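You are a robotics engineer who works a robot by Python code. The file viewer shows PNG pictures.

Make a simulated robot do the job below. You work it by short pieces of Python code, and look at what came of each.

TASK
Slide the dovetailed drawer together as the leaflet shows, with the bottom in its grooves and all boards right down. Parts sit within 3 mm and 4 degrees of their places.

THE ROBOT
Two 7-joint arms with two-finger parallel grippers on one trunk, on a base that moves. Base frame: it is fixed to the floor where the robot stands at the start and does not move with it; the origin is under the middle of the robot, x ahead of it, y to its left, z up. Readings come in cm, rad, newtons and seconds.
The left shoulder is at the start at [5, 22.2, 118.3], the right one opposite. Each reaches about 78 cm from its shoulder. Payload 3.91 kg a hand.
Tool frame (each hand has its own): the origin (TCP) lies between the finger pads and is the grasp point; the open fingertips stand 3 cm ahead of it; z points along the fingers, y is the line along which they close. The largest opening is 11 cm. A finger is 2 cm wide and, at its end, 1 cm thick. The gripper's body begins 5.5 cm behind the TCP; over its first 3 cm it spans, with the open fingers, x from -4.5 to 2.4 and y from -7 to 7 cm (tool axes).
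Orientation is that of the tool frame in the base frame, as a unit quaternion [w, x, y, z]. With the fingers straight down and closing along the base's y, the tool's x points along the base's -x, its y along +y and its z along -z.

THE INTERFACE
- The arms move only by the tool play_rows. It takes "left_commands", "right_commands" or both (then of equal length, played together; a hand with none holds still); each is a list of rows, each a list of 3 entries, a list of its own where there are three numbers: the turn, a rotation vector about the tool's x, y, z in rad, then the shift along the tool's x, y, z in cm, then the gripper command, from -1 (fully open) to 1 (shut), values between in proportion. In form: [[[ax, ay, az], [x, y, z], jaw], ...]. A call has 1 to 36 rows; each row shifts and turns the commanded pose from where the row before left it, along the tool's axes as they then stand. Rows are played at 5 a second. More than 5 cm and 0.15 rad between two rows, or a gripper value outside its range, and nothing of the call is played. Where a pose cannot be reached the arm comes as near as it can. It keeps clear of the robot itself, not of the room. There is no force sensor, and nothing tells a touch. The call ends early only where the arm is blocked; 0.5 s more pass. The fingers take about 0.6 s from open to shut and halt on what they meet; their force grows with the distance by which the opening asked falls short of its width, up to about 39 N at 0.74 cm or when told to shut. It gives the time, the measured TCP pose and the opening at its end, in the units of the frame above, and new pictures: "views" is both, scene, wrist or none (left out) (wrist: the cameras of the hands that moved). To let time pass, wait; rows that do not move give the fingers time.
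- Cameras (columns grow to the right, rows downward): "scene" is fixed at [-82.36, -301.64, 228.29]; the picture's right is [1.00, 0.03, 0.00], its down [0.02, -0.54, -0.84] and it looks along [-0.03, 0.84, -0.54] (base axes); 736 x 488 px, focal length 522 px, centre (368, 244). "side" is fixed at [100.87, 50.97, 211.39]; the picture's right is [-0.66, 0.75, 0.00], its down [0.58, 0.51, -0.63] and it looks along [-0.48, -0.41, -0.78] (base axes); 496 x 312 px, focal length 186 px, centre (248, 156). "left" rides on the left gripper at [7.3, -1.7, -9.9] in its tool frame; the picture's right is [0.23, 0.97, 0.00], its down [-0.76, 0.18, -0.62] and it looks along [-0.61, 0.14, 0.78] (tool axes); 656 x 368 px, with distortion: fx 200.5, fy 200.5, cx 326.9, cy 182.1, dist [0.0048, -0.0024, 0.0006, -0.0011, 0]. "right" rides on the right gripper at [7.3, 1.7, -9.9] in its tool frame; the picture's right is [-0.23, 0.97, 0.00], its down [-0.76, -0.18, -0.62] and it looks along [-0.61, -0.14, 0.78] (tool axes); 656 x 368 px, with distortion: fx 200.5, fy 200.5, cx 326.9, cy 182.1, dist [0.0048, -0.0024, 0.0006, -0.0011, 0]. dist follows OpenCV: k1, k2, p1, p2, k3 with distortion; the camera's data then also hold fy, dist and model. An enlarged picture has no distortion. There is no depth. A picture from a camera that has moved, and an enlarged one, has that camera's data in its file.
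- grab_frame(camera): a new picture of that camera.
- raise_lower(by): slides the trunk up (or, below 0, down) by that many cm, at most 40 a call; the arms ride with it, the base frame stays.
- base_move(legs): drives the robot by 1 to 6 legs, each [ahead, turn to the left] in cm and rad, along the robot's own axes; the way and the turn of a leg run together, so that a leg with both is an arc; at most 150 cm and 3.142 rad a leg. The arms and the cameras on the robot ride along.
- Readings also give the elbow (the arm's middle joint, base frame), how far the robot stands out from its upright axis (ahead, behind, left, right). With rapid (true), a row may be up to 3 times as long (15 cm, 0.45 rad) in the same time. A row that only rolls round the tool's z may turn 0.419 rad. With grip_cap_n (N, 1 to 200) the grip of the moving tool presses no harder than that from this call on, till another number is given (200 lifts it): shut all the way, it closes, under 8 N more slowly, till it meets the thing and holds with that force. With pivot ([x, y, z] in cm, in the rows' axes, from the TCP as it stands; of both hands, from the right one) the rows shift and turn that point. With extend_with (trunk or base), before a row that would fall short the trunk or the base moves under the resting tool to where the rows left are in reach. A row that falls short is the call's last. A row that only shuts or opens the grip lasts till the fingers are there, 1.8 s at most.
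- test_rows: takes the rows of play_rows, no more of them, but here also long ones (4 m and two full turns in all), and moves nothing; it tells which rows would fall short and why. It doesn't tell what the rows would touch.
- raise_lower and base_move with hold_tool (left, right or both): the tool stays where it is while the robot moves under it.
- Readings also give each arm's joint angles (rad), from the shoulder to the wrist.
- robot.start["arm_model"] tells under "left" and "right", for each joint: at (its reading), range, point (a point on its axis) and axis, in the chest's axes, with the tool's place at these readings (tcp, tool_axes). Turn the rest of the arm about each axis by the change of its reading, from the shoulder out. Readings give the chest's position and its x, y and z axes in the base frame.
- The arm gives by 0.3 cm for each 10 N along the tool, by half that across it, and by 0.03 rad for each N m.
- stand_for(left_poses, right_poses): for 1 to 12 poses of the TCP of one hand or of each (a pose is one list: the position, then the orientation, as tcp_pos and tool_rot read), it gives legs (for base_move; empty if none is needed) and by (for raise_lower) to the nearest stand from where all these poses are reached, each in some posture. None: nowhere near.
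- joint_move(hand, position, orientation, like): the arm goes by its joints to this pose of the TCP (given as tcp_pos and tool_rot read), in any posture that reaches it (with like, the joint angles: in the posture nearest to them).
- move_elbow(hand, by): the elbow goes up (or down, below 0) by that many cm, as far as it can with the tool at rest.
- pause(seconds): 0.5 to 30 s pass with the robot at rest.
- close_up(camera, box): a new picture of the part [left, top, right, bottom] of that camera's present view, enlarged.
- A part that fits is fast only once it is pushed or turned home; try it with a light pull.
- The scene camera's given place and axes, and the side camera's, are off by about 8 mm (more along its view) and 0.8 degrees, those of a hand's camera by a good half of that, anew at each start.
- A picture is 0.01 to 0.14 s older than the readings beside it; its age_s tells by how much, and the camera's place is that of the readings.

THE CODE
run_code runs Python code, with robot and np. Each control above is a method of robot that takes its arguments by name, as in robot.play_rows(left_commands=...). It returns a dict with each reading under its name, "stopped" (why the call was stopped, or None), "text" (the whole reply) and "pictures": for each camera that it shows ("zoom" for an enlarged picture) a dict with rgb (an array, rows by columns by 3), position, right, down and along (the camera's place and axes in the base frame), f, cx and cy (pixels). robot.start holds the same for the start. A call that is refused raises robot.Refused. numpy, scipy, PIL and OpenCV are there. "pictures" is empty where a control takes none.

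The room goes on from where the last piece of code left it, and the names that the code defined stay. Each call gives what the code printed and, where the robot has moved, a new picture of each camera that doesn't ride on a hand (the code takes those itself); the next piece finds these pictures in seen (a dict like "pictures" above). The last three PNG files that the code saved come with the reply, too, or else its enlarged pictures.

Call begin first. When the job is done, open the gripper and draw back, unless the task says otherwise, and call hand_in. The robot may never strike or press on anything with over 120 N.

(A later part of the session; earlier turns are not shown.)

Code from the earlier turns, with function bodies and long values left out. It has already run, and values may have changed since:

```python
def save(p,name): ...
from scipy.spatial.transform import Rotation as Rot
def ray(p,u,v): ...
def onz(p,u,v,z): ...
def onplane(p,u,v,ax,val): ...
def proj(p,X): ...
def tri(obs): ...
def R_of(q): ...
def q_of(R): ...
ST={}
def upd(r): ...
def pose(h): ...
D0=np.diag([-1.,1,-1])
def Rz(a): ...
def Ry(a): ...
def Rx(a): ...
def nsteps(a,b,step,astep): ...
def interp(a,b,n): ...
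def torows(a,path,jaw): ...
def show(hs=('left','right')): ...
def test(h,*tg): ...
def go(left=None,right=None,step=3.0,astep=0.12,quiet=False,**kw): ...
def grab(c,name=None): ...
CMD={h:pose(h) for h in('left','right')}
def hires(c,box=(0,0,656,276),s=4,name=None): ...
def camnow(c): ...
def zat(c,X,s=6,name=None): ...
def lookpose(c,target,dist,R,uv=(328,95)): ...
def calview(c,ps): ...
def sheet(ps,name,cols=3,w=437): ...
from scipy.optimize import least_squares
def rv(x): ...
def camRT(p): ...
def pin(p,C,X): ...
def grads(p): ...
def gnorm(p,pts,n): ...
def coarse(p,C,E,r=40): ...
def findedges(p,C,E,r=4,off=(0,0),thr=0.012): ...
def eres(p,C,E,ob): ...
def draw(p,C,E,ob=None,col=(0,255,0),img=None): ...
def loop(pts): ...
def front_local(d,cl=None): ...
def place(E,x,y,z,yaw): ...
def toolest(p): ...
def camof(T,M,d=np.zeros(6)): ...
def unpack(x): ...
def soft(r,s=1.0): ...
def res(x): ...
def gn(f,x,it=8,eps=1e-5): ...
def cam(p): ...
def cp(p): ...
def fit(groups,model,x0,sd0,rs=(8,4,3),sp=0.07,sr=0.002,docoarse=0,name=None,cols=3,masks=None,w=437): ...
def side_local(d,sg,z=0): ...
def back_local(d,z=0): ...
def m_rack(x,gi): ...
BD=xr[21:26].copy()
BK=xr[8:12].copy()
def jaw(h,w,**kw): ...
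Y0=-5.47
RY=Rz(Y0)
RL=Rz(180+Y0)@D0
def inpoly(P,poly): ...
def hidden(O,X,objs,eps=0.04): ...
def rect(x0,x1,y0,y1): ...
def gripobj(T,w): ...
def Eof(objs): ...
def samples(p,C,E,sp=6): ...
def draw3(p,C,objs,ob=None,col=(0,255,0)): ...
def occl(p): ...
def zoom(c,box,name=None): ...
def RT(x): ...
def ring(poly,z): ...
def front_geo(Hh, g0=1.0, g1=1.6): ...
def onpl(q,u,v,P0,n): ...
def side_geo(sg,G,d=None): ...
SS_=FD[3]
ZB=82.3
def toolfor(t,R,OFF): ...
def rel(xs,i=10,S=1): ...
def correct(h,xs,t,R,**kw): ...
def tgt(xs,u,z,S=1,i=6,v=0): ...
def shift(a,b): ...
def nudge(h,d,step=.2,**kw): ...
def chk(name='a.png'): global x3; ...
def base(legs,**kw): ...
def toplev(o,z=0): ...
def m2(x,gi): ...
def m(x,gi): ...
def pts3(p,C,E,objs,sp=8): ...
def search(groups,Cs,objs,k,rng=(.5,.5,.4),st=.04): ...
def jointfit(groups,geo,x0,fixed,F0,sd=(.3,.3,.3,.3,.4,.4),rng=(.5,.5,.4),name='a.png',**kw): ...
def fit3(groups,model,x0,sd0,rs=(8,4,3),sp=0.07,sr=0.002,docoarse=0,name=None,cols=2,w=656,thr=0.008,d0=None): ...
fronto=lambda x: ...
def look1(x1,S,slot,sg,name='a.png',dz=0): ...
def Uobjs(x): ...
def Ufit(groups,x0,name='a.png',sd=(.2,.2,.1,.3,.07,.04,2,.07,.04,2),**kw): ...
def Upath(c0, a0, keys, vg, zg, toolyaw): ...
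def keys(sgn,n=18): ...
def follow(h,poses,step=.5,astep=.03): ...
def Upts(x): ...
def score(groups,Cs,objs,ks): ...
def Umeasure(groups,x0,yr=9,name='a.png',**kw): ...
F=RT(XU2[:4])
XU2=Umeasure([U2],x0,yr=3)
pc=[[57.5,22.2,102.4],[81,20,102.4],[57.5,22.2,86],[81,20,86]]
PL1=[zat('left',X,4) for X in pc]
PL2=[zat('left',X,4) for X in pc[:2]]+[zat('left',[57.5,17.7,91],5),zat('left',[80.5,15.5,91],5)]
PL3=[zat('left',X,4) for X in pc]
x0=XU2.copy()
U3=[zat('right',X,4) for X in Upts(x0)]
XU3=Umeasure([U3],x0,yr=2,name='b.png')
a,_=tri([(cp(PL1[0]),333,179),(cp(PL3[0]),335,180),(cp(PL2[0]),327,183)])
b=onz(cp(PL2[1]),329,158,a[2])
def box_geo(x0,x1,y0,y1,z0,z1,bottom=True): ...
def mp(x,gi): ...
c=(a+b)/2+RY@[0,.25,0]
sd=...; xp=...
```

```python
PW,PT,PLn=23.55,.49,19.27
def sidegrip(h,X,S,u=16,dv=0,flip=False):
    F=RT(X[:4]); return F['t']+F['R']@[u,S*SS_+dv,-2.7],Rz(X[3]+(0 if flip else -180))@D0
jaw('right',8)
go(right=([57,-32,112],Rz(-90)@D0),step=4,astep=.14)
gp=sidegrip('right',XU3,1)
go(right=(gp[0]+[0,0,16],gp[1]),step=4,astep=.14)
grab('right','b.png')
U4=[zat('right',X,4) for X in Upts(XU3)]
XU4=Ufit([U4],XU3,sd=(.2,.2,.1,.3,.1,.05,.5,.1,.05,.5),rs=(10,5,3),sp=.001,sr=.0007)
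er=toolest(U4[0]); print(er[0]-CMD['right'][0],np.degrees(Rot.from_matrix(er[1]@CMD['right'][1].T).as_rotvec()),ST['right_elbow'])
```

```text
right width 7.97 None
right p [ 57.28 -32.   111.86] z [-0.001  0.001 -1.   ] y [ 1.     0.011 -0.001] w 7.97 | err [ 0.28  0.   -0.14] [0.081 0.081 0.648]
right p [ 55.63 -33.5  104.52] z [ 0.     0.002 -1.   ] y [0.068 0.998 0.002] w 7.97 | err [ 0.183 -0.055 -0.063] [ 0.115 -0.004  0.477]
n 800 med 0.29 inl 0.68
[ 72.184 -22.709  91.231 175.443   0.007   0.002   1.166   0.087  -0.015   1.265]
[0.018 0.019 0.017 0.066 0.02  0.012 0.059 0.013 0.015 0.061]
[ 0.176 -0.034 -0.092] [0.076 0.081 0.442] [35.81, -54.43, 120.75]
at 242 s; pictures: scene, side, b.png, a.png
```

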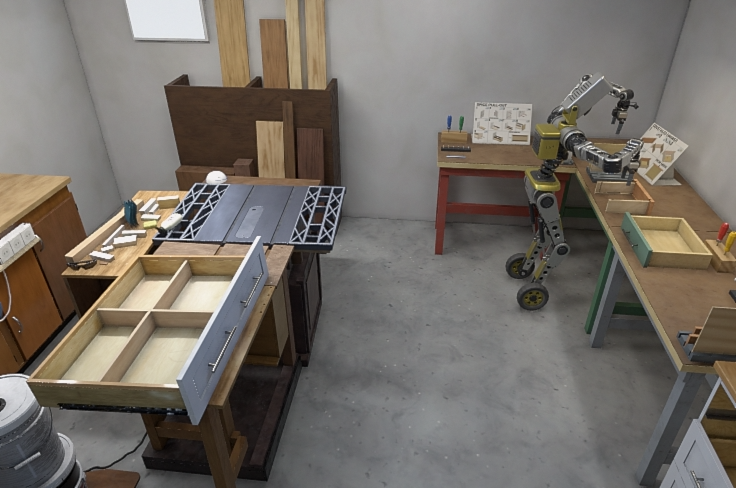

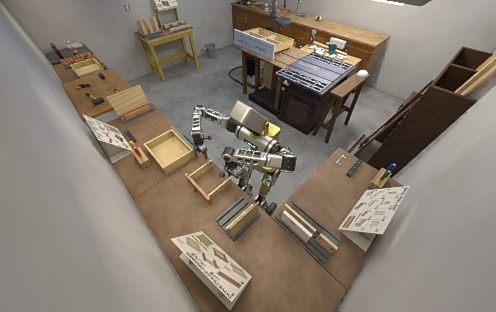

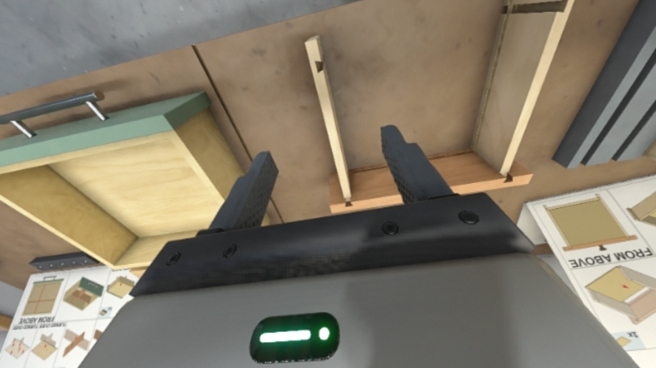

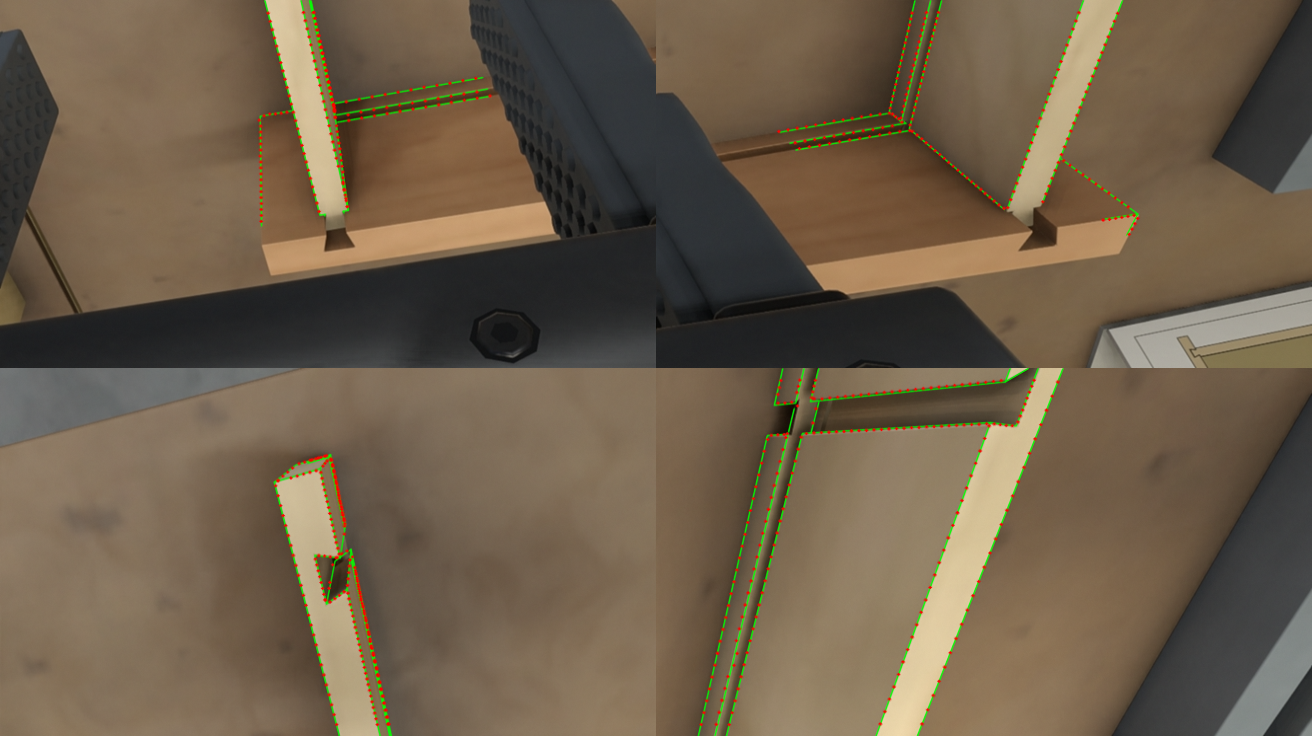

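```python
def resync(h,p=None,k=1.0):
    p=p or zoom(h,[200,0,400,112]); T=toolest(p); dr=Rot.from_matrix(T[1]@CMD[h][1].T).as_rotvec()
    CMD[h]=(CMD[h][0]+k*(T[0]-CMD[h][0]),rv(k*dr)@CMD[h][1])
resync('right',U4[0])
XU4[3]=175.55
gp=sidegrip('right',XU4,1,dv=0.02)
jaw('right',3.5)
go(right=(gp[0]+[0,0,6],gp[1]),step=2); go(right=gp,step=1.2)
jaw('right',1.6);jaw('right',0);show(['right']);jaw('right',1.8);jaw('right',3.5)
go(right=(gp[0]+[0,0,6],gp[1]),step=2); jaw('right',11)
go(right=([60,-23,114],Rz(-4.4)@Ry(-5)@D0))
U5=[zat('right',X,4) for X in Upts(XU4)]
x0=XU4.copy();x0[6]=0
XU5=Umeasure([U5],x0,yr=1.5)
```

```text
right width 3.48 None
right p [ 55.53 -33.45  94.6 ] z [-0.004  0.    -1.   ] y [ 0.078  0.997 -0.   ] w 3.48 | err [ 0.221 -0.117  0.069] [ 0.009  0.229 -0.021]
right p [ 55.36 -33.51  88.72] z [ 0.002 -0.002 -1.   ] y [ 0.074  0.997 -0.002] w 3.48 | err [ 0.051 -0.177  0.189] [-0.119 -0.11   0.208]
right width 1.6 None
right width 1.15 None
right p [ 55.38 -33.51  88.68] z [ 0.002 -0.002 -1.   ] y [ 0.074  0.997 -0.002] w 1.15 | err [ 0.071 -0.177  0.149] [-0.119 -0.11   0.208]
right width 1.83 None
right width 3.46 None
right p [ 55.44 -33.24  94.67] z [ 0.002 -0.002 -1.   ] y [ 0.074  0.997 -0.002] w 3.46 | err [0.131 0.093 0.139] [-0.119 -0.11   0.208]
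right width 10.97 None
right p [ 60.17 -23.14 114.23] z [ 0.084 -0.007 -0.996] y [ 0.08   0.997 -0.001] w 10.97 | err [ 0.17 -0.14  0.23] [-0.022  0.181 -0.192]
n 301 med 0.39 inl 0.96
yaw 0.54 0.049 0.026
yaw 1.08 0.05 0.027
n 779 med 0.3 inl 0.86
[ 72.364 -22.732  91.254 175.584   0.046  -0.005   0.488   0.106  -0.009   1.16 ]
[0.071 0.073 0.059 0.114 0.017 0.014 0.054 0.036 0.014 0.068]
at 254 s; pictures: scene, side, a.png
```

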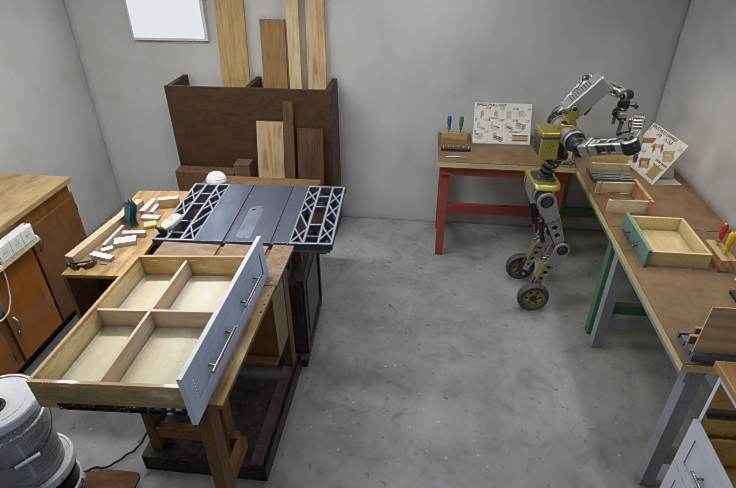

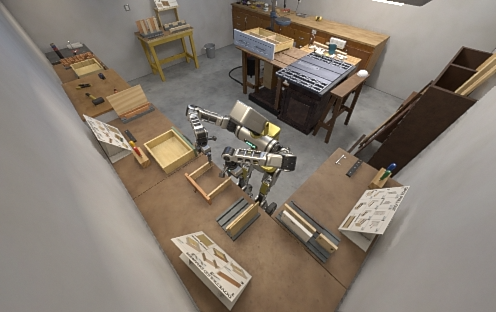

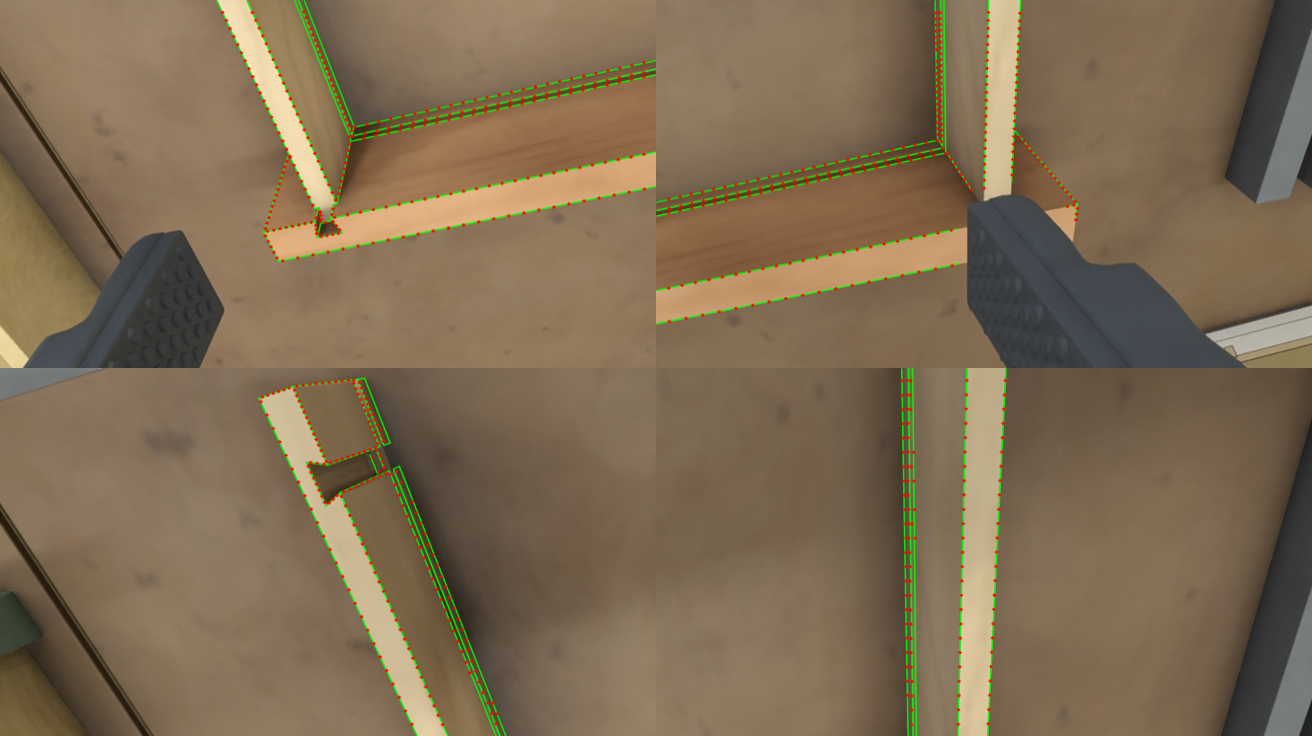

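```python
XU5[:4]=(XU5[:4]+XU3[:4]+XU4[:4])/3
gp=sidegrip('right',XU5,-1,dv=-0.05)
jaw('right',3.5)
go(left=([58,16,120],Rx(-15)@RL))
go(right=(gp[0]+[0,0,12],gp[1]),step=3);go(right=(gp[0]+[0,0,6],gp[1]),step=2); go(right=gp,step=1.2)
jaw('right',1.8);jaw('right',0);show(['right']);jaw('right',1.8);jaw('right',3.5)
go(right=(gp[0]+[0,0,6],gp[1]),step=2); jaw('right',11)
go(right=([58,-21,116],Rz(-4.4)@Ry(-5)@D0))
U5=[zat('right',X,4) for X in Upts(XU5)]
x0=XU5.copy();x0[9]=0
XU6=Umeasure([U5],x0,yr=1.5)
```

```text
right width 3.46 None
left p [ 57.91  15.94 119.89] z [ 0.005 -0.264 -0.964] y [-0.097 -0.96   0.262] w 10.94 | err [-0.09 -0.06 -0.11] [-0.317 -0.311 -0.041]
right p [ 57.27  -9.91 100.57] z [ 0.006 -0.004 -1.   ] y [ 0.078  0.997 -0.004] w 3.46 | err [ 0.02  -0.283  0.014] [-0.242 -0.335 -0.058]
right p [57.36 -9.89 94.45] z [ 0.006 -0.002 -1.   ] y [ 0.078  0.997 -0.002] w 3.46 | err [ 0.11  -0.263 -0.106] [-0.128 -0.339 -0.058]
right p [57.26 -9.68 88.56] z [ 0.006 -0.002 -1.   ] y [ 0.078  0.997 -0.002] w 3.46 | err [ 0.01  -0.053  0.004] [-0.128 -0.339 -0.058]
right width 1.76 None
right width 1.17 None
right p [57.16 -9.74 88.6 ] z [ 0.008 -0.006 -1.   ] y [ 0.076  0.997 -0.006] w 1.17 | err [-0.09  -0.113  0.044] [-0.361 -0.445  0.057]
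right width 1.85 None
right width 3.44 None
right p [57.34 -9.71 94.41] z [ 0.004 -0.004 -1.   ] y [ 0.076  0.997 -0.004] w 3.44 | err [ 0.09  -0.083 -0.146] [-0.238 -0.22   0.057]
right width 10.99 None
right p [ 58.14 -21.18 116.1 ] z [ 0.088 -0.005 -0.996] y [0.072 0.997 0.001] w 10.99 | err [ 0.14 -0.18  0.1 ] [ 0.064 -0.051  0.271]
n 299 med 0.4 inl 0.95
yaw 0.43 0.049 0.027
yaw 0.66 0.049 0.025
n 801 med 0.34 inl 0.85
[ 72.335 -22.658  91.258 175.586   0.046   0.006   0.531   0.065   0.038   0.506]
[0.072 0.076 0.06  0.115 0.019 0.015 0.06  0.018 0.017 0.063]
at 268 s; pictures: scene, side, a.png
```

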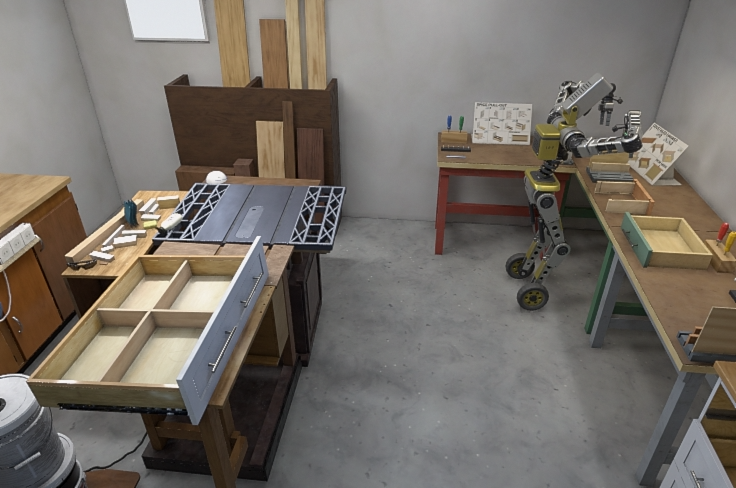

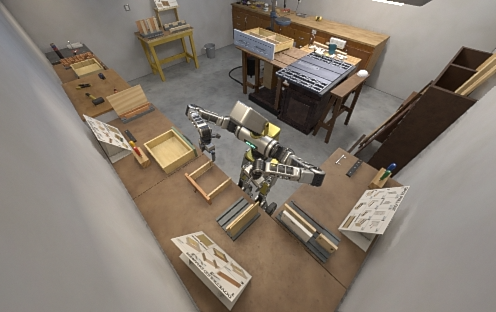

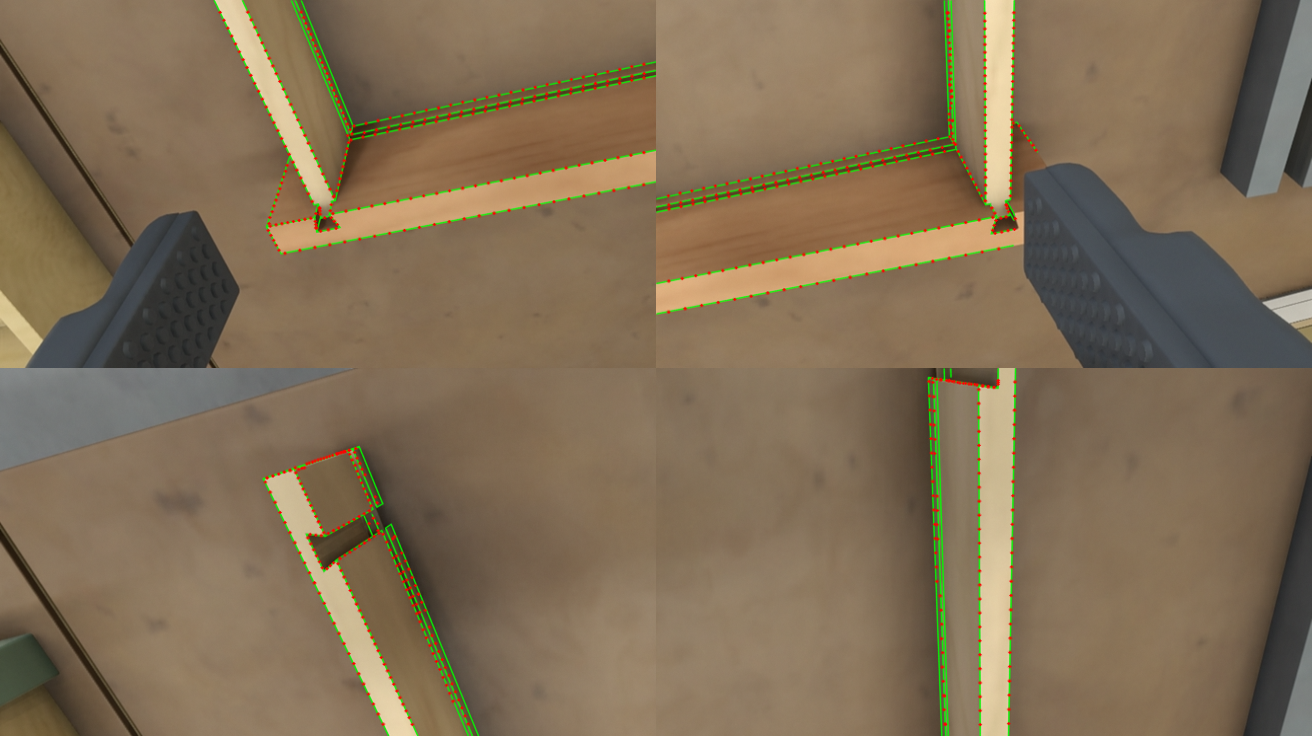

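```python
go(left=([56,24,120],RL))
base([[0,0.42]])
gP=np.array([xp[0],xp[1],xp[2]-.6]); RP=RY@D0
test('right',(gP+[0,0,12],RP),(gP,RP),(gP+[0,0,11],RP),([62,-5,113],RP))
print(ST['left_elbow'],ST['right_elbow'])
```

```text
left p [ 56.04  24.04 119.85] z [-0.002  0.004 -1.   ] y [-0.096 -0.995 -0.004] w 10.94 | err [ 0.04  0.04 -0.15] [ 0.234  0.104 -0.032]
None [24.38, -3.62, 0.424] [42.1, 29.3, 54.9, 50.2]
left p [ 42.19  34.73 119.77] z [-0.004 -0.001 -1.   ] y [ 0.318 -0.948 -0.001] w 10.94 | err [0. 0. 0.] [0. 0. 0.]
right p [ 62.61  -5.84 116.14] z [ 0.083  0.027 -0.996] y [-0.341  0.94  -0.003] w 10.99 | err [0. 0. 0.] [0. 0. 0.]
every row is in reach
[17.24, 46.41, 130.52] [62.2, -34.44, 130.01]
at 271 s; pictures: scene, side
```

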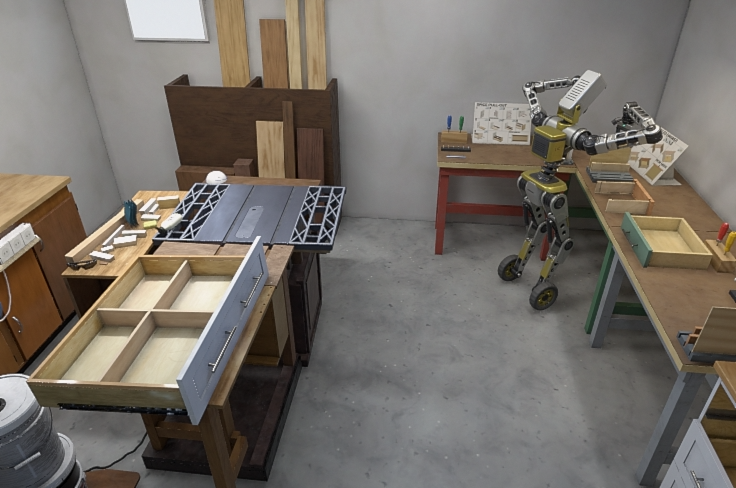

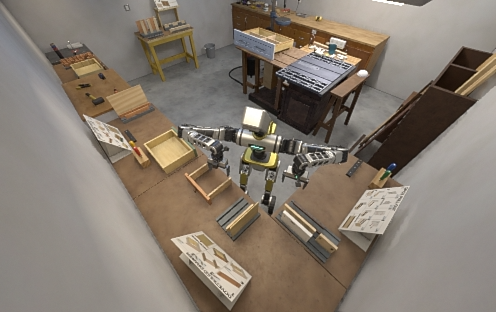

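```python
jaw('left',1.0);jaw('right',3.5)
go(right=(gP+[0,0,14],RP),step=3)
a=[zoom('right',[230,0,430,112]),zoom('right',[230,90,430,202])]
resync('right',a[0],.6)
def mp(x,gi): return [dict(**box_geo(-PW/2,PW/2,-PT/2,PT/2,-16.5,0,False),**RT(x[:4]))]
x,sd=fit3([a],mp,xp[:4],[.2,.2,.05,.3],rs=(12,4,3),name='a.png',sp=.001,sr=.0005);print(x,xp[:4])
go(right=(gP+[0,0,5.5],RP),step=2)
a=[zoom('right',[230,0,430,112]),zoom('right',[230,90,430,202])]
x,sd=fit3([a],mp,xp[:4],[.05,.2,.05,.3],rs=(12,4,3),name='b.png',sp=.001,sr=.0005);print(x)
T=toolest(a[0]);print('plate rel tool',RY.T@(x[:3]-T[0]),ST['right_elbow'])
```

```text
left width 1.05 None
right width 3.46 None
right p [ 69.35  21.29 115.83] z [-0.    -0.006 -1.   ] y [ 0.096  0.995 -0.006] w 3.46 | err [-0.03  -0.03   0.066] [-0.343  0.016 -0.032]
n 123 med 0.27 inl 0.96
[ 69.47   21.202 102.358  -5.327] [ 69.38   21.32  102.364  -5.476]
right p [ 69.23  21.39 107.15] z [ 0.     0.006 -1.   ] y [0.094 0.996 0.006] w 3.46 | err [-0.15   0.07  -0.114] [ 0.343 -0.016  0.083]
n 121 med 0.42 inl 0.67
[ 69.377  21.348 102.337  -5.332]
plate rel tool [ 0.207 -0.109 -4.853] [62.96, -7.09, 126.48]
at 277 s; pictures: scene, side, a.png, b.png
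```

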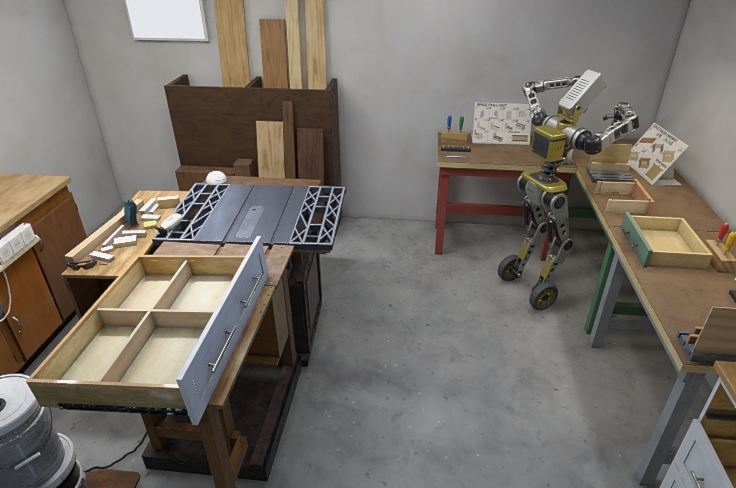

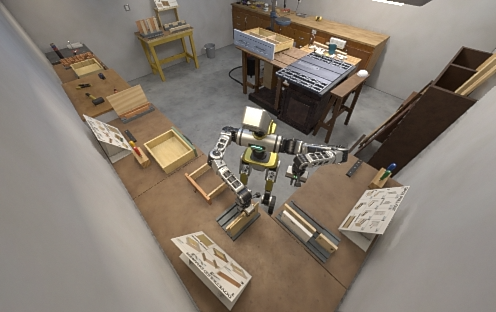

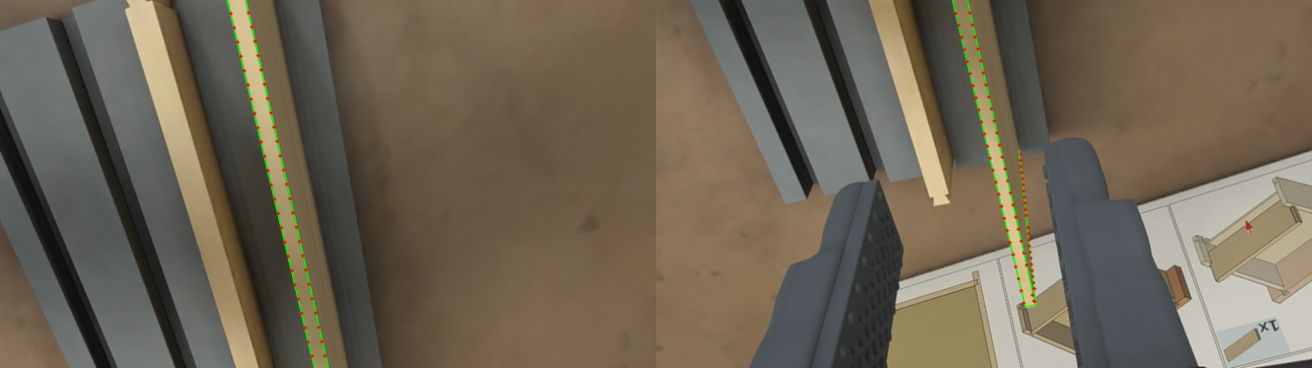

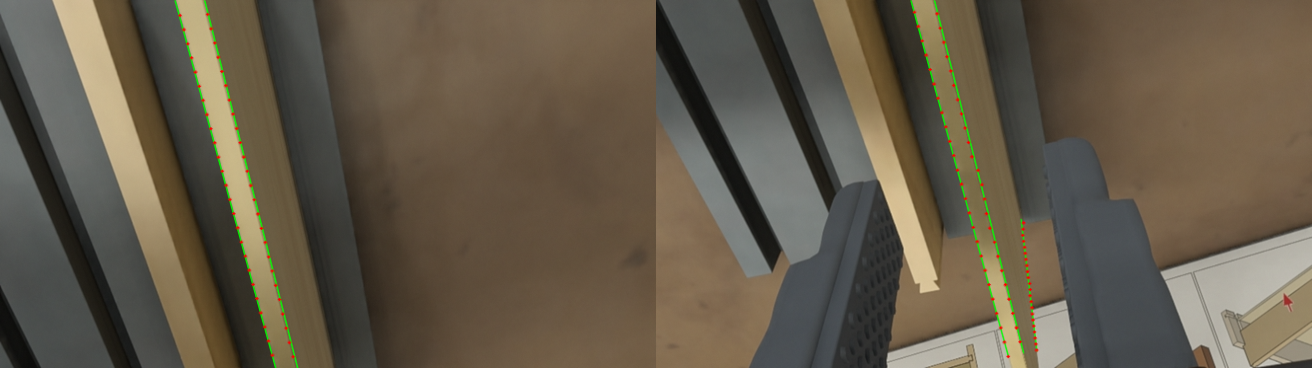

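```python
gP=np.array([xp[0],xp[1],xp[2]-1.0])+RY@[.12,-.08,.05]
go(right=(gP,RP),step=1.0)
jaw('right',1.2);jaw('right',0)
Tg=toolest(zoom('right',[230,0,430,112]))
print(Tg[0]-xp[:3])
nudge('right',[0,0,3],step=.5)
nudge('right',[0,0,7.5],step=1.0)
grab('right','a.png')
```

```text
right p [ 69.47  21.37 101.31] z [ 0.002  0.006 -1.   ] y [0.096 0.995 0.006] w 3.46 | err [-0.022  0.141 -0.104] [ 0.338 -0.131 -0.032]
right width 1.18 None
right width 0.44 None
[ 0.074  0.08  -1.089]
right p [ 69.51  21.37 104.25] z [ 0.     0.004 -1.   ] y [0.096 0.995 0.004] w 0.44 | err [ 0.018  0.141 -0.164] [ 0.229 -0.011 -0.032]
right p [ 69.47  21.35 111.92] z [ 0.     0.004 -1.   ] y [0.096 0.995 0.004] w 0.44 | err [-0.022  0.121  0.006] [ 0.229 -0.011 -0.032]
at 284 s; pictures: scene, side, a.png
```

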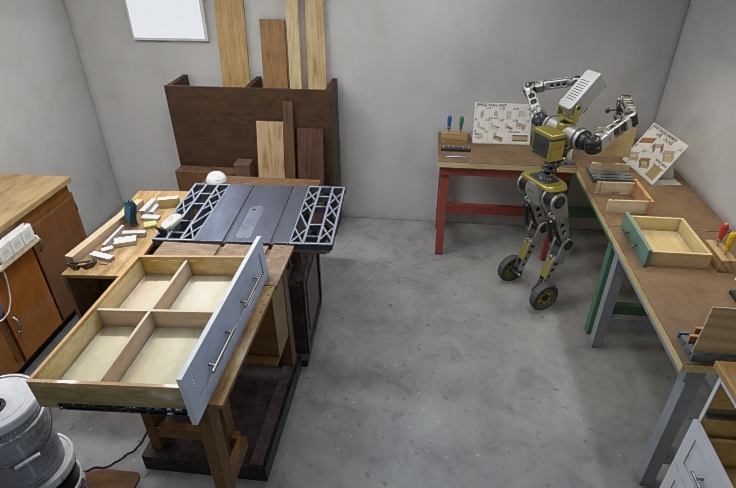

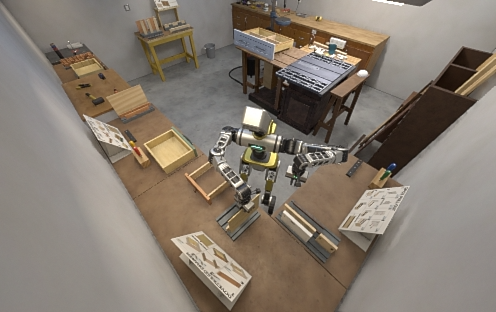

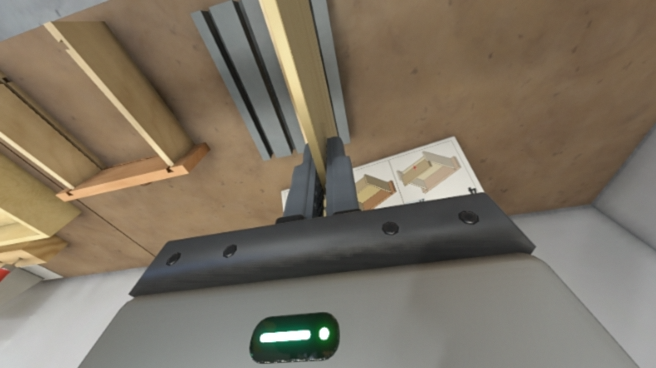

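```python
go(right=([66,3,113],RP),step=1.0)
assert ST['right_width']>.3
go(right=([64,1,113],Rz(-70)@D0),step=1.0,astep=.06)
assert ST['right_width']>.3
base([[0,-0.424]])
assert ST['right_width']>.3
zoom('scene',[480,60,700,260],'a.png')
```

```text
right p [ 66.14   3.28 112.89] z [ 0.     0.008 -1.   ] y [0.094 0.996 0.008] w 0.44 | err [ 0.14  0.28 -0.11] [ 0.458 -0.022  0.083]
right p [ 63.73   1.24 112.92] z [ 0.006  0.001 -1.   ] y [0.94  0.341 0.006] w 0.44 | err [-0.27  0.24 -0.08] [ 0.056 -0.319 -0.05 ]
None [24.4, -3.21, 0.0] [43.7, 29.3, 54.9, 44.8]
left p [ 56.17  23.92 119.85] z [-0.004  0.002 -1.   ] y [-0.104 -0.995 -0.002] w 1.05 | err [0. 0. 0.] [0. 0. 0.]
right p [ 62.16 -15.49 112.8 ] z [ 0.007  0.001 -1.   ] y [ 0.997 -0.078  0.007] w 0.44 | err [0. 0. 0.] [0. 0. 0.]
at 294 s; pictures: scene, side, a.png
```

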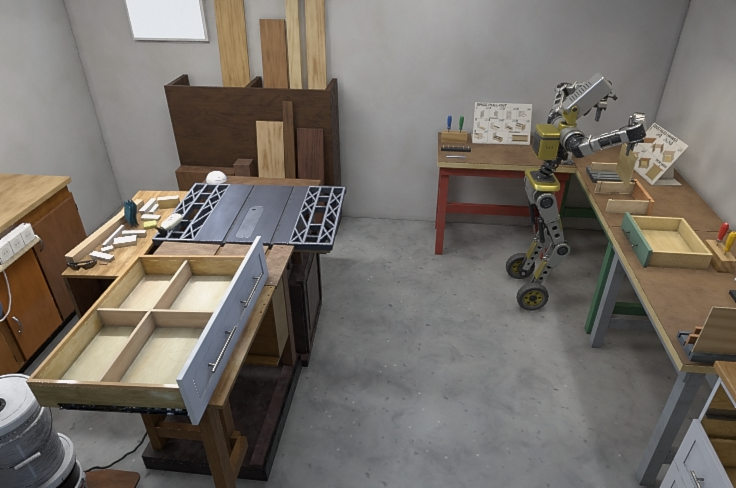

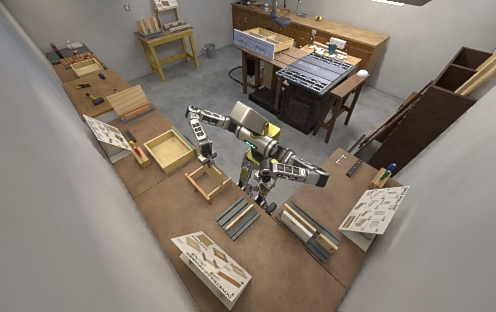

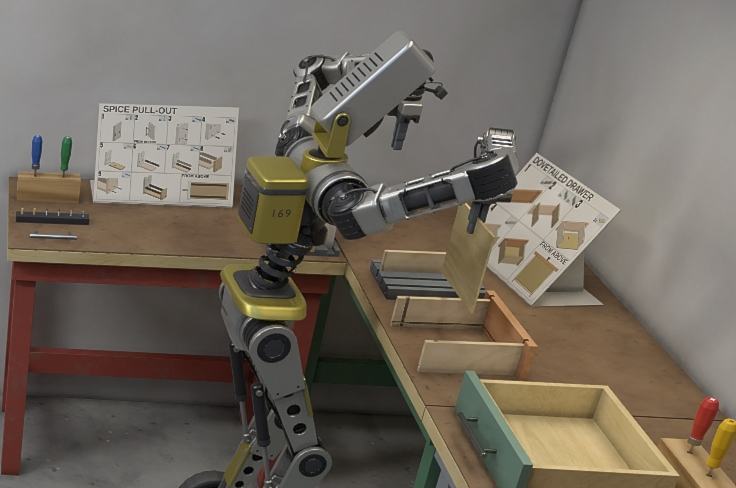

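```python
base([[-34,0],[0,-0.22]])
assert ST['right_width']>.3
F=RT(XU6[:4]); YI=XU6[3]+.5-180   # heading of insertion
RH=Rz(YI)@np.array([[0,0,1.],[1,0,0],[0,1,0]])
rear=F['t']+Rz(YI+180)@[21.95,0,0]; rear[2]=ZB+1.26; print(rear,RH)
LA=PLn-1.09
def ins(d,dz=0): return rear+RH[:,2]*(d-LA)+[0,0,dz],RH
test('right',ins(-2,22),ins(-2),ins(13))
```

```text
None [-9.02, -3.54, -0.217] [43.6, 29.3, 54.9, 44.8]
left p [ 27.87  16.43 119.73] z [-0.002  0.002 -1.   ] y [-0.314 -0.949 -0.002] w 1.05 | err [0. 0. 0.] [0. 0. 0.]
right p [ 25.28 -23.48 112.86] z [ 0.006 -0.001 -1.   ] y [ 0.957 -0.29   0.006] w 0.44 | err [0. 0. 0.] [0. 0. 0.]
[ 50.436 -21.159  83.56 ] [[ 0.068  0.     0.998]
 [ 0.998  0.    -0.068]
 [ 0.     1.     0.   ]]
right hand would fall short: row 5, 6, 7, 8, 9 (row 5: joint 3, 5 at its end (1 is at the shoulder); short by 0.9 cm and 0.157 rad; another posture of the arm reaches the last pose; with extend_with the robot looks for a place from which the rows are in reach)
at 297 s; pictures: scene, side
```

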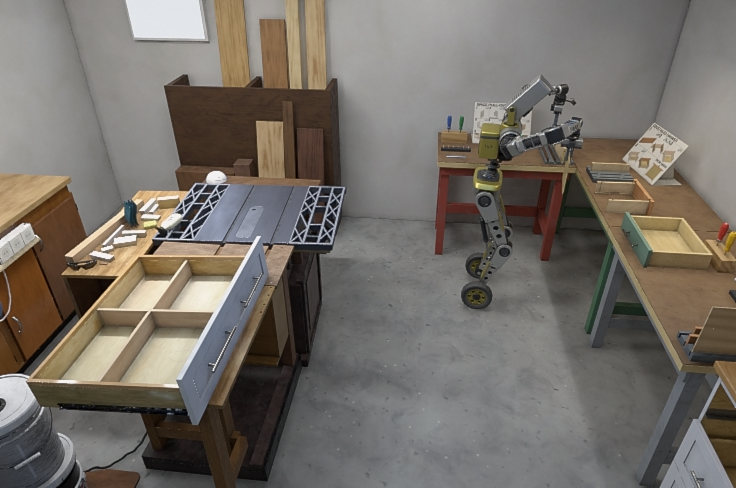

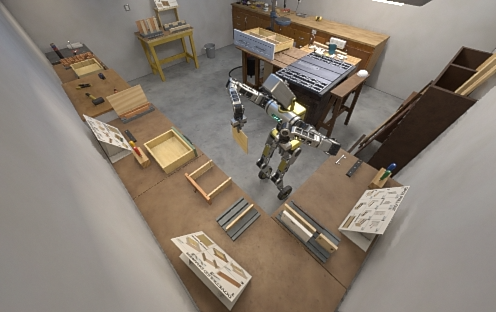

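```python
AM=robot.start['arm_model']
def fk(h,q,chest=None):
    m=AM[h];R=np.eye(3);t=np.zeros(3);pts=[]
    for i in range(7):
        a=np.array(m['axis'][i]);p=np.array(m['point'][i]);pts.append(R@p+t)
        Ri=rv(a/np.linalg.norm(a)*(q[i]-m['at'][i])); t=t+R@(p-Ri@p);R=R@Ri
    cp_,cR=chest if chest is not None else (np.array(ST['chest position']),np.array(ST['chest axes']).T)
    return cp_+cR@(R@np.array(m['tcp'])+t),cR@R@np.array(m['tool_axes']).T,cp_+np.array(pts)@cR.T
p,R,pts=fk('right',ST['right_joint angles']);print(p,pose('right')[0],np.degrees(Rot.from_matrix(R@pose('right')[1].T).magnitude()),pts[3],ST['right_elbow'],ST['right_joint angles'])
def ik(h,ps,q0,chest=None,w=0.02,qn=None):
    lo,hi=np.array(AM[h]['range']).T;qn=q0 if qn is None else qn
    def f(q):
        p,R,_=fk(h,q,chest);return np.r_[(p-ps[0])/10,Rot.from_matrix(R@ps[1].T).as_rotvec()*3,w*(q-qn)]
    s=least_squares(f,np.clip(q0,lo+.06,hi-.06),bounds=(lo+.05,hi-.05));return s.x,np.linalg.norm(s.fun[:6])
rng=np.random.default_rng(0);lo,hi=np.array(AM['right']['range']).T
for k in range(14):
    q,e=ik('right',ins(0),rng.uniform(lo,hi),w=.003)
    if e<.01: print(q,fk('right',q)[2][3])
print(ST['trunk travel left (down, up)'])
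```

```text
[ 25.143 -23.665 112.99 ] [ 25.28 -23.48 112.86] 0.11810845684699862 [  7.192 -46.305 133.324] [7.27, -46.25, 133.1] [2.227, 0.634, -1.89, 1.922, -1.056, 1.487, -0.312]
[ 1.011  0.372 -2.226  1.673  2.383  1.613  0.665] [ 11.624 -40.393 102.434]
[-0.295 -0.122 -0.291  1.672 -2.624 -0.195 -2.277] [-14.785 -20.678  89.742]
[-0.208  0.086 -0.502  1.672 -1.907 -0.38  -2.808] [-13.783 -26.847  89.046]
[-0.339 -0.351 -0.082  1.672 -0.834  0.24   2.026] [-14.097 -14.477  91.531]
[-0.303 -0.153 -0.262  1.672 -2.812 -0.181 -2.115] [-14.795 -19.796  89.927]
[-0.274 -0.059 -0.351  1.672 -2.32  -0.238 -2.527] [-14.661 -22.49   89.428]
[-0.104  0.238 -0.69   1.672 -1.663 -0.564 -2.896] [-11.836 -31.539  89.279]
[ 0.591  0.522 -1.655  1.673 -1.099 -1.276 -2.728] [  2.469 -42.212  96.157]
[ 0.605  0.521 -1.674  1.673 -1.09  -1.288 -2.722] [  2.764 -42.248  96.338]
[-0.325 -0.251 -0.173  1.672  2.812 -0.181 -1.537] [-14.612 -17.116  90.627]
[ 0.684  0.51  -1.779  1.673 -1.036 -1.351 -2.686] [  4.414 -42.344  97.379]
[ 0.32   0.499 -1.299  1.672  1.867  1.049  0.314] [ -3.039 -40.434  92.999]
[-0.303 -0.153 -0.262  1.672 -2.812 -0.181 -2.115] [-14.795 -19.797  89.927]
[-0.294 -0.119 -0.294  1.673  0.537  0.197  0.848] [-14.782 -20.767  89.724]
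[-42.6, 5.7]
at 297 s; pictures: none, as the robot has not moved
```

```python
q0=np.array(ST['right_joint angles'])
tgtp=ins(-3,20)
q1,e=ik('right',tgtp,np.array([.9,.6,-1.4,2.0,1.9,.9,.3]),w=.01);print(q1,e,fk('right',q1)[2][3])
corn=np.array([[sx*PW/2,0,z] for sx in(-1,1) for z in(-1.1,LA)])
for s in np.linspace(0,1,11):
    p,R,pts=fk('right',q0+(q1-q0)*s);c=p+corn@R.T
    print(round(s,1),p,'elbow',pts[3],'plate min',c.min(0),'max',c.max(0))
```

```text
[ 0.725  0.666 -1.44   2.37   2.406  1.446 -0.164] 6.83784249874507e-05 [  3.373 -46.229 100.259]
0.0 [ 25.143 -23.665 112.99 ] elbow [  7.192 -46.305 133.324] plate min [ 21.709 -34.93   94.791] max [ 28.661 -12.395 114.11 ]
0.1 [ 17.789 -18.871 110.756] elbow [  9.048 -46.779 130.182] plate min [  6.97  -30.265  93.395] max [ 21.826  -3.693 112.904]
0.2 [ 11.403 -15.234 112.511] elbow [ 10.43  -47.151 126.8  ] plate min [ -5.927 -26.475 100.115] max [ 16.473   2.51  114.95 ]
0.3 [  7.551 -13.206 117.007] elbow [ 11.31  -47.415 123.252] plate min [-13.546 -24.163 112.607] max [ 13.641   5.521 118.915]
0.4 [  7.077 -12.883 122.423] elbow [ 11.67  -47.567 119.614] plate min [-13.934 -23.578 120.991] max [ 13.764   5.317 129.357]
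0.5 [  9.932 -14.005 126.809] elbow [ 11.505 -47.606 115.968] plate min [ -6.973 -24.568 125.987] max [ 16.518   2.52  139.866]
0.6 [ 15.218 -16.023 128.54 ] elbow [ 10.82  -47.533 112.391] plate min [  5.632 -26.636 126.466] max [ 20.935  -1.763 146.845]
0.7 [ 21.422 -18.225 126.691] elbow [  9.631 -47.352 108.961] plate min [ 16.724 -29.058 123.871] max [ 29.727  -6.185 146.161]
0.8 [ 26.796 -19.901 121.233] elbow [  7.967 -47.068 105.75 ] plate min [ 22.982 -31.851 118.511] max [ 41.09   -8.659 137.423]
0.9 [ 29.769 -20.493 113.017] elbow [  5.865 -46.69  102.829] plate min [ 26.976 -33.75  111.291] max [ 47.846  -8.822 122.201]
1.0 [ 29.305 -19.714 103.56 ] elbow [  3.373 -46.229 100.259] plate min [ 27.404 -32.703 103.559] max [ 48.247  -7.891 103.56 ]
at 297 s; pictures: none, as the robot has not moved
```

```python
RH=Rz(YI)@np.array([[0,0,1.],[-1,0,0],[0,-1,0]])
print(np.linalg.det(RH))
def sweep(q0,q1,h='right'):
    for s in np.linspace(0,1,9):
        p,R,pts=fk(h,q0+(q1-q0)*s);c=p+corn@R.T
        print(round(s,2),p,'elbow',pts[3],'plate min',c.min(0),'max',c.max(0))
tgtp=(np.array([38,-22,106.]),RH)
q1,e=ik('right',tgtp,np.array([1.2,.6,-1.7,2.0,-.6,-1.0,.3]),w=.01);print(q1,e)
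sweep(q0,q1)
q=q1
for ps in [ins(-2,14),ins(-2,7),ins(-2),ins(6),ins(13)]:
    q,e=ik('right',ps,q,w=.01);print(q,round(e,4),fk('right',q)[2][3])
```

```text
1.0000000000000002
[ 1.217  0.671 -1.667  2.154 -0.429 -1.369  0.108] 3.1803463855597975e-05
0.0 [ 25.143 -23.665 112.99 ] elbow [  7.192 -46.305 133.324] plate min [ 21.709 -34.93   94.791] max [ 28.661 -12.395 114.11 ]
0.12 [ 26.171 -16.55  110.502] elbow [  8.751 -46.758 130.666] plate min [ 22.11  -27.213  89.439] max [ 30.741   0.322 115.662]
0.25 [ 27.239 -10.49  110.416] elbow [  9.972 -47.138 127.835] plate min [ 21.935 -18.775  89.588] max [ 33.905   9.206 118.61 ]
0.38 [ 29.006  -6.503 111.89 ] elbow [ 10.837 -47.439 124.877] plate min [ 22.212 -11.006  94.203] max [ 39.007  12.705 121.499]
0.5 [ 31.66   -5.184 113.682] elbow [ 11.334 -47.66  121.838] plate min [ 23.731  -7.227 101.092] max [ 45.777  12.417 122.893]
0.62 [ 34.817  -6.627 114.541] elbow [ 11.458 -47.799 118.766] plate min [ 26.739 -12.996 107.217] max [ 52.828  13.634 122.162]
0.75 [ 37.617 -10.445 113.585] elbow [ 11.208 -47.857 115.708] plate min [ 30.8   -20.127 108.781] max [ 58.068   9.303 120.523]
0.88 [ 38.988 -15.884 110.578] elbow [ 10.591 -47.834 112.712] plate min [ 34.892 -27.396 108.504] max [ 59.378   0.389 114.548]
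1.0 [ 38. -22. 106.] elbow [  9.618 -47.733 109.825] plate min [ 36.099 -34.989 106.   ] max [ 56.942 -10.177 106.   ]
[ 0.988  0.632 -1.853  2.195 -0.765 -1.557  0.184] 0.0 [  7.601 -46.342 104.194]
[ 0.888  0.578 -1.924  1.98  -0.886 -1.524  0.34 ] 0.0 [  6.93  -44.809 101.586]
[ 0.79   0.494 -1.969  1.721 -0.968 -1.496  0.507] 0.0 [  6.422 -42.453  98.899]
[ 0.873  0.407 -1.9    1.498 -0.876 -1.315  0.581] 0.0 [  9.296 -40.583  99.956]
[ 0.928  0.291 -1.86   1.226 -0.834 -1.141  0.67 ] 0.0 [ 11.807 -37.726 100.638]
at 297 s; pictures: none, as the robot has not moved
```

```python
go(left=([22,33,122],CMD['left'][1]),step=2.5)
assert ST['right_width']>.3
r=upd(robot.joint_move(hand='right',position=tgtp[0].tolist(),orientation=q_of(RH),like=q1.tolist()))
print(r['stopped'],ST['right_joint angles'],ST['right_elbow'],ST['time_s'])
CMD['right']=tgtp; show()
grab('right','a.png')
```

```text
left p [ 24.96  24.1  120.9 ] z [-0.002  0.    -1.   ] y [-0.314 -0.949  0.   ] w 1.05 | err [ 2.96 -8.9  -1.1 ] [-0.113  0.018  0.   ]
None [1.164, 0.686, -1.604, 2.161, -0.438, -1.342, 0.065] [9.15, -47.98, 108.57] 303.4
left p [ 24.99  24.11 120.87] z [-0.002  0.002 -1.   ] y [-0.314 -0.949 -0.002] w 1.05 | err [ 2.99 -8.89 -1.13] [0. 0. 0.]
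right p [ 37.79 -22.09 106.03] z [ 0.998 -0.065  0.001] y [ 0.001  0.001 -1.   ] w 0.44 | err [-0.21 -0.09  0.03] [ 0.055 -0.059  0.189]
at 303 s; pictures: scene, side, a.png
```

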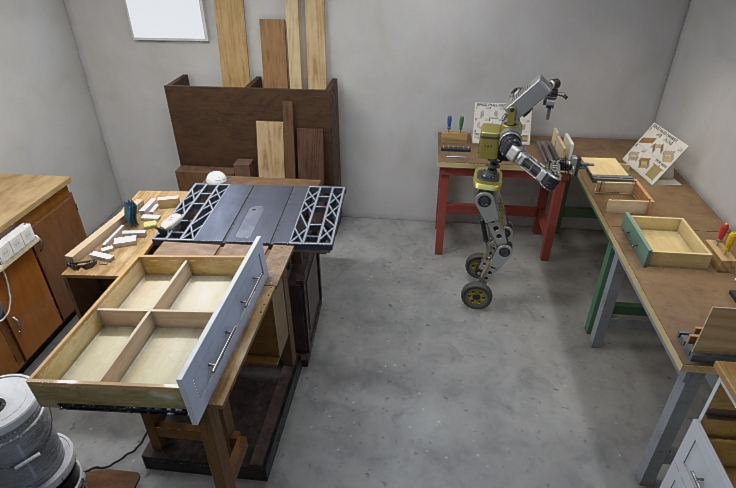

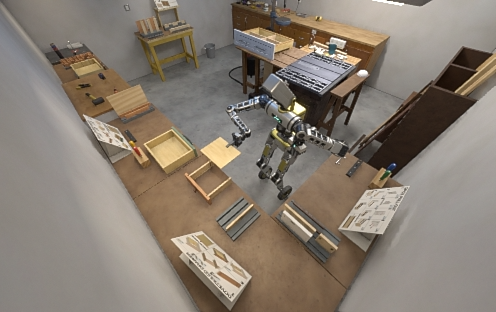

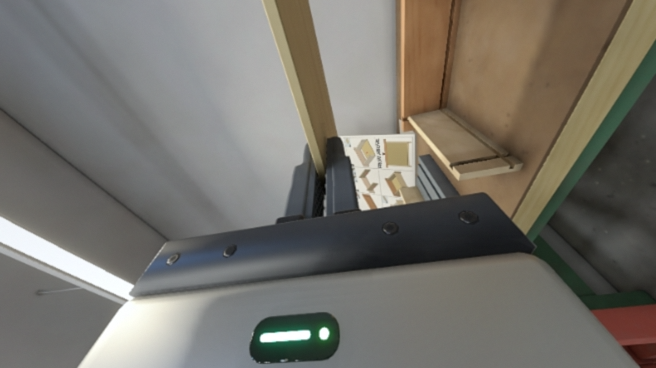

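```python
CMD['left']=pose('left'); resync('left')
_go0=go
def go(left=None,right=None,tol=0.9,**kw):
    r=_go0(left=left,right=right,**kw)
    for h,t in(('left',left),('right',right)):
        if t is not None:
            p,R=pose(h)
            if np.linalg.norm(p-CMD[h][0])>tol or Rot.from_matrix(R@CMD[h][1].T).magnitude()>.05:
                print(r['text'][:600]); CMD[h]=pose(h); raise RuntimeError('short')
    return r
r=test('right',ins(-2.5,20),ins(-2.5),ins(13))
assert 'every row' in r['text']
go(right=ins(-2.5,20),step=1.2); go(right=ins(-2.5,1),step=1.2); go(right=ins(-2,0.2),step=.3)
print(ST['right_joint angles'],ST['right_elbow'],ST['chest position'])
grab('right','a.png');zoom('scene',[480,100,700,280],'b.png')
```

```text
every row is in reach
right p [ 29.69 -19.91 103.43] z [ 0.998 -0.065 -0.001] y [-0.001 -0.001 -1.   ] w 0.44 | err [-0.114 -0.162 -0.13 ] [-0.055  0.059  0.189]
right p [ 29.71 -19.66  84.33] z [ 0.998 -0.065 -0.001] y [-0.001 -0.001 -1.   ] w 0.44 | err [-0.094  0.088 -0.23 ] [-0.055  0.059  0.189]
right p [ 30.46 -19.82  83.68] z [ 0.998 -0.065 -0.001] y [-0.001 -0.001 -1.   ] w 0.44 | err [ 0.157 -0.038 -0.08 ] [-0.055  0.059  0.189]
[0.74, 0.524, -1.895, 1.737, -1.009, -1.447, 0.473] [5.2, -42.75, 98.18] [-9.15, -3.43, 118.38]
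at 310 s; pictures: scene, side, a.png, b.png
```

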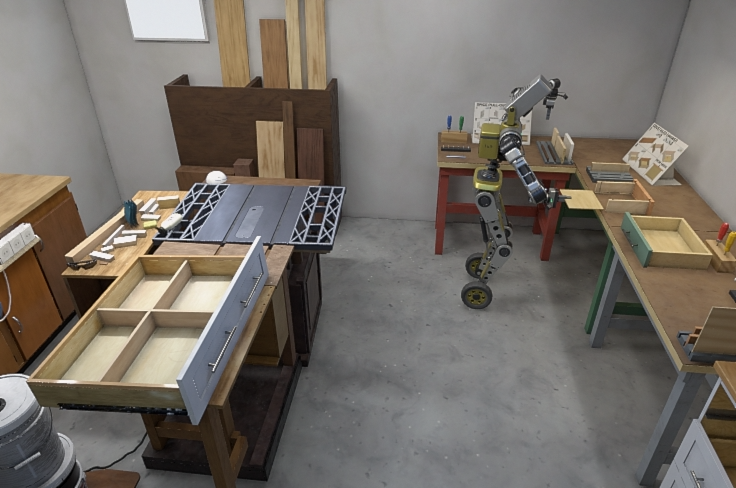

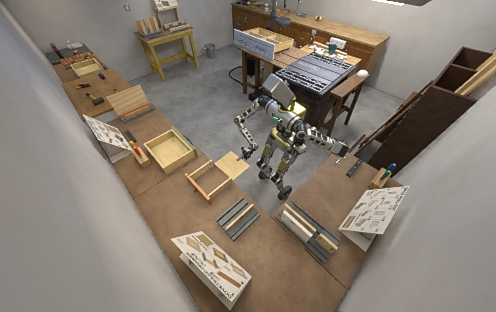

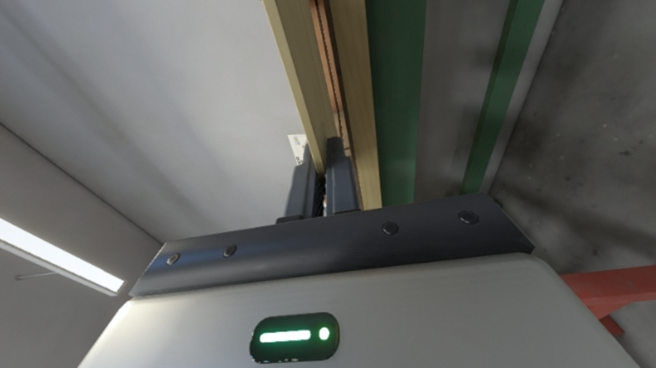

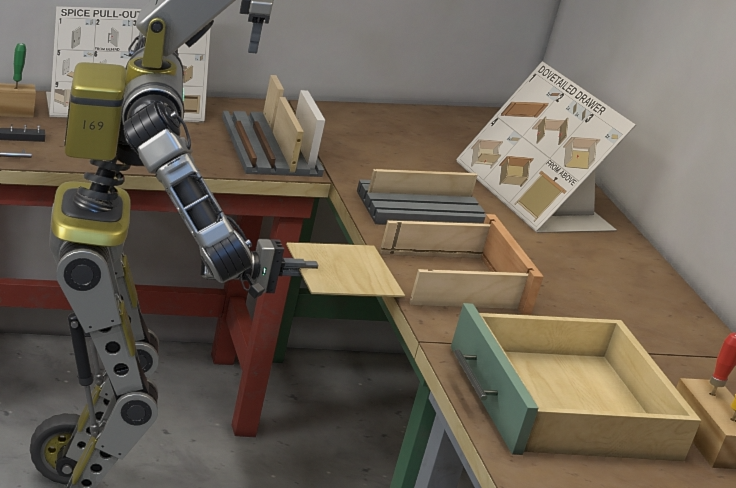

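```python
FLIP=Rz(180)@D0
cL=rear+Rz(YI)@[0,11.8,0]; cR=rear+Rz(YI)@[0,-11.8,0]
Va=lookpose('left',rear+[0,3,0],28,Rz(-18)@Ry(-48)@FLIP,uv=(328,65))
Vb=lookpose('left',cL,22,Rz(-62)@Ry(-74)@FLIP,uv=(328,55))
print(Va[0],Vb[0],ST['left_joint angles'])
midL=(np.array([40,2,108.]),Rz(-25)@Ry(-35)@FLIP)
test('left',midL,Va,midL,(Vb[0]+[0,4,8],Vb[1]),Vb)
```

```text
[ 35.758 -14.402  93.741] [43.977  1.355 82.912] [2.96, 1.323, -2.274, 2.068, -0.983, 2.011, 0.661]
every row is in reach
at 310 s; pictures: scene, side
```

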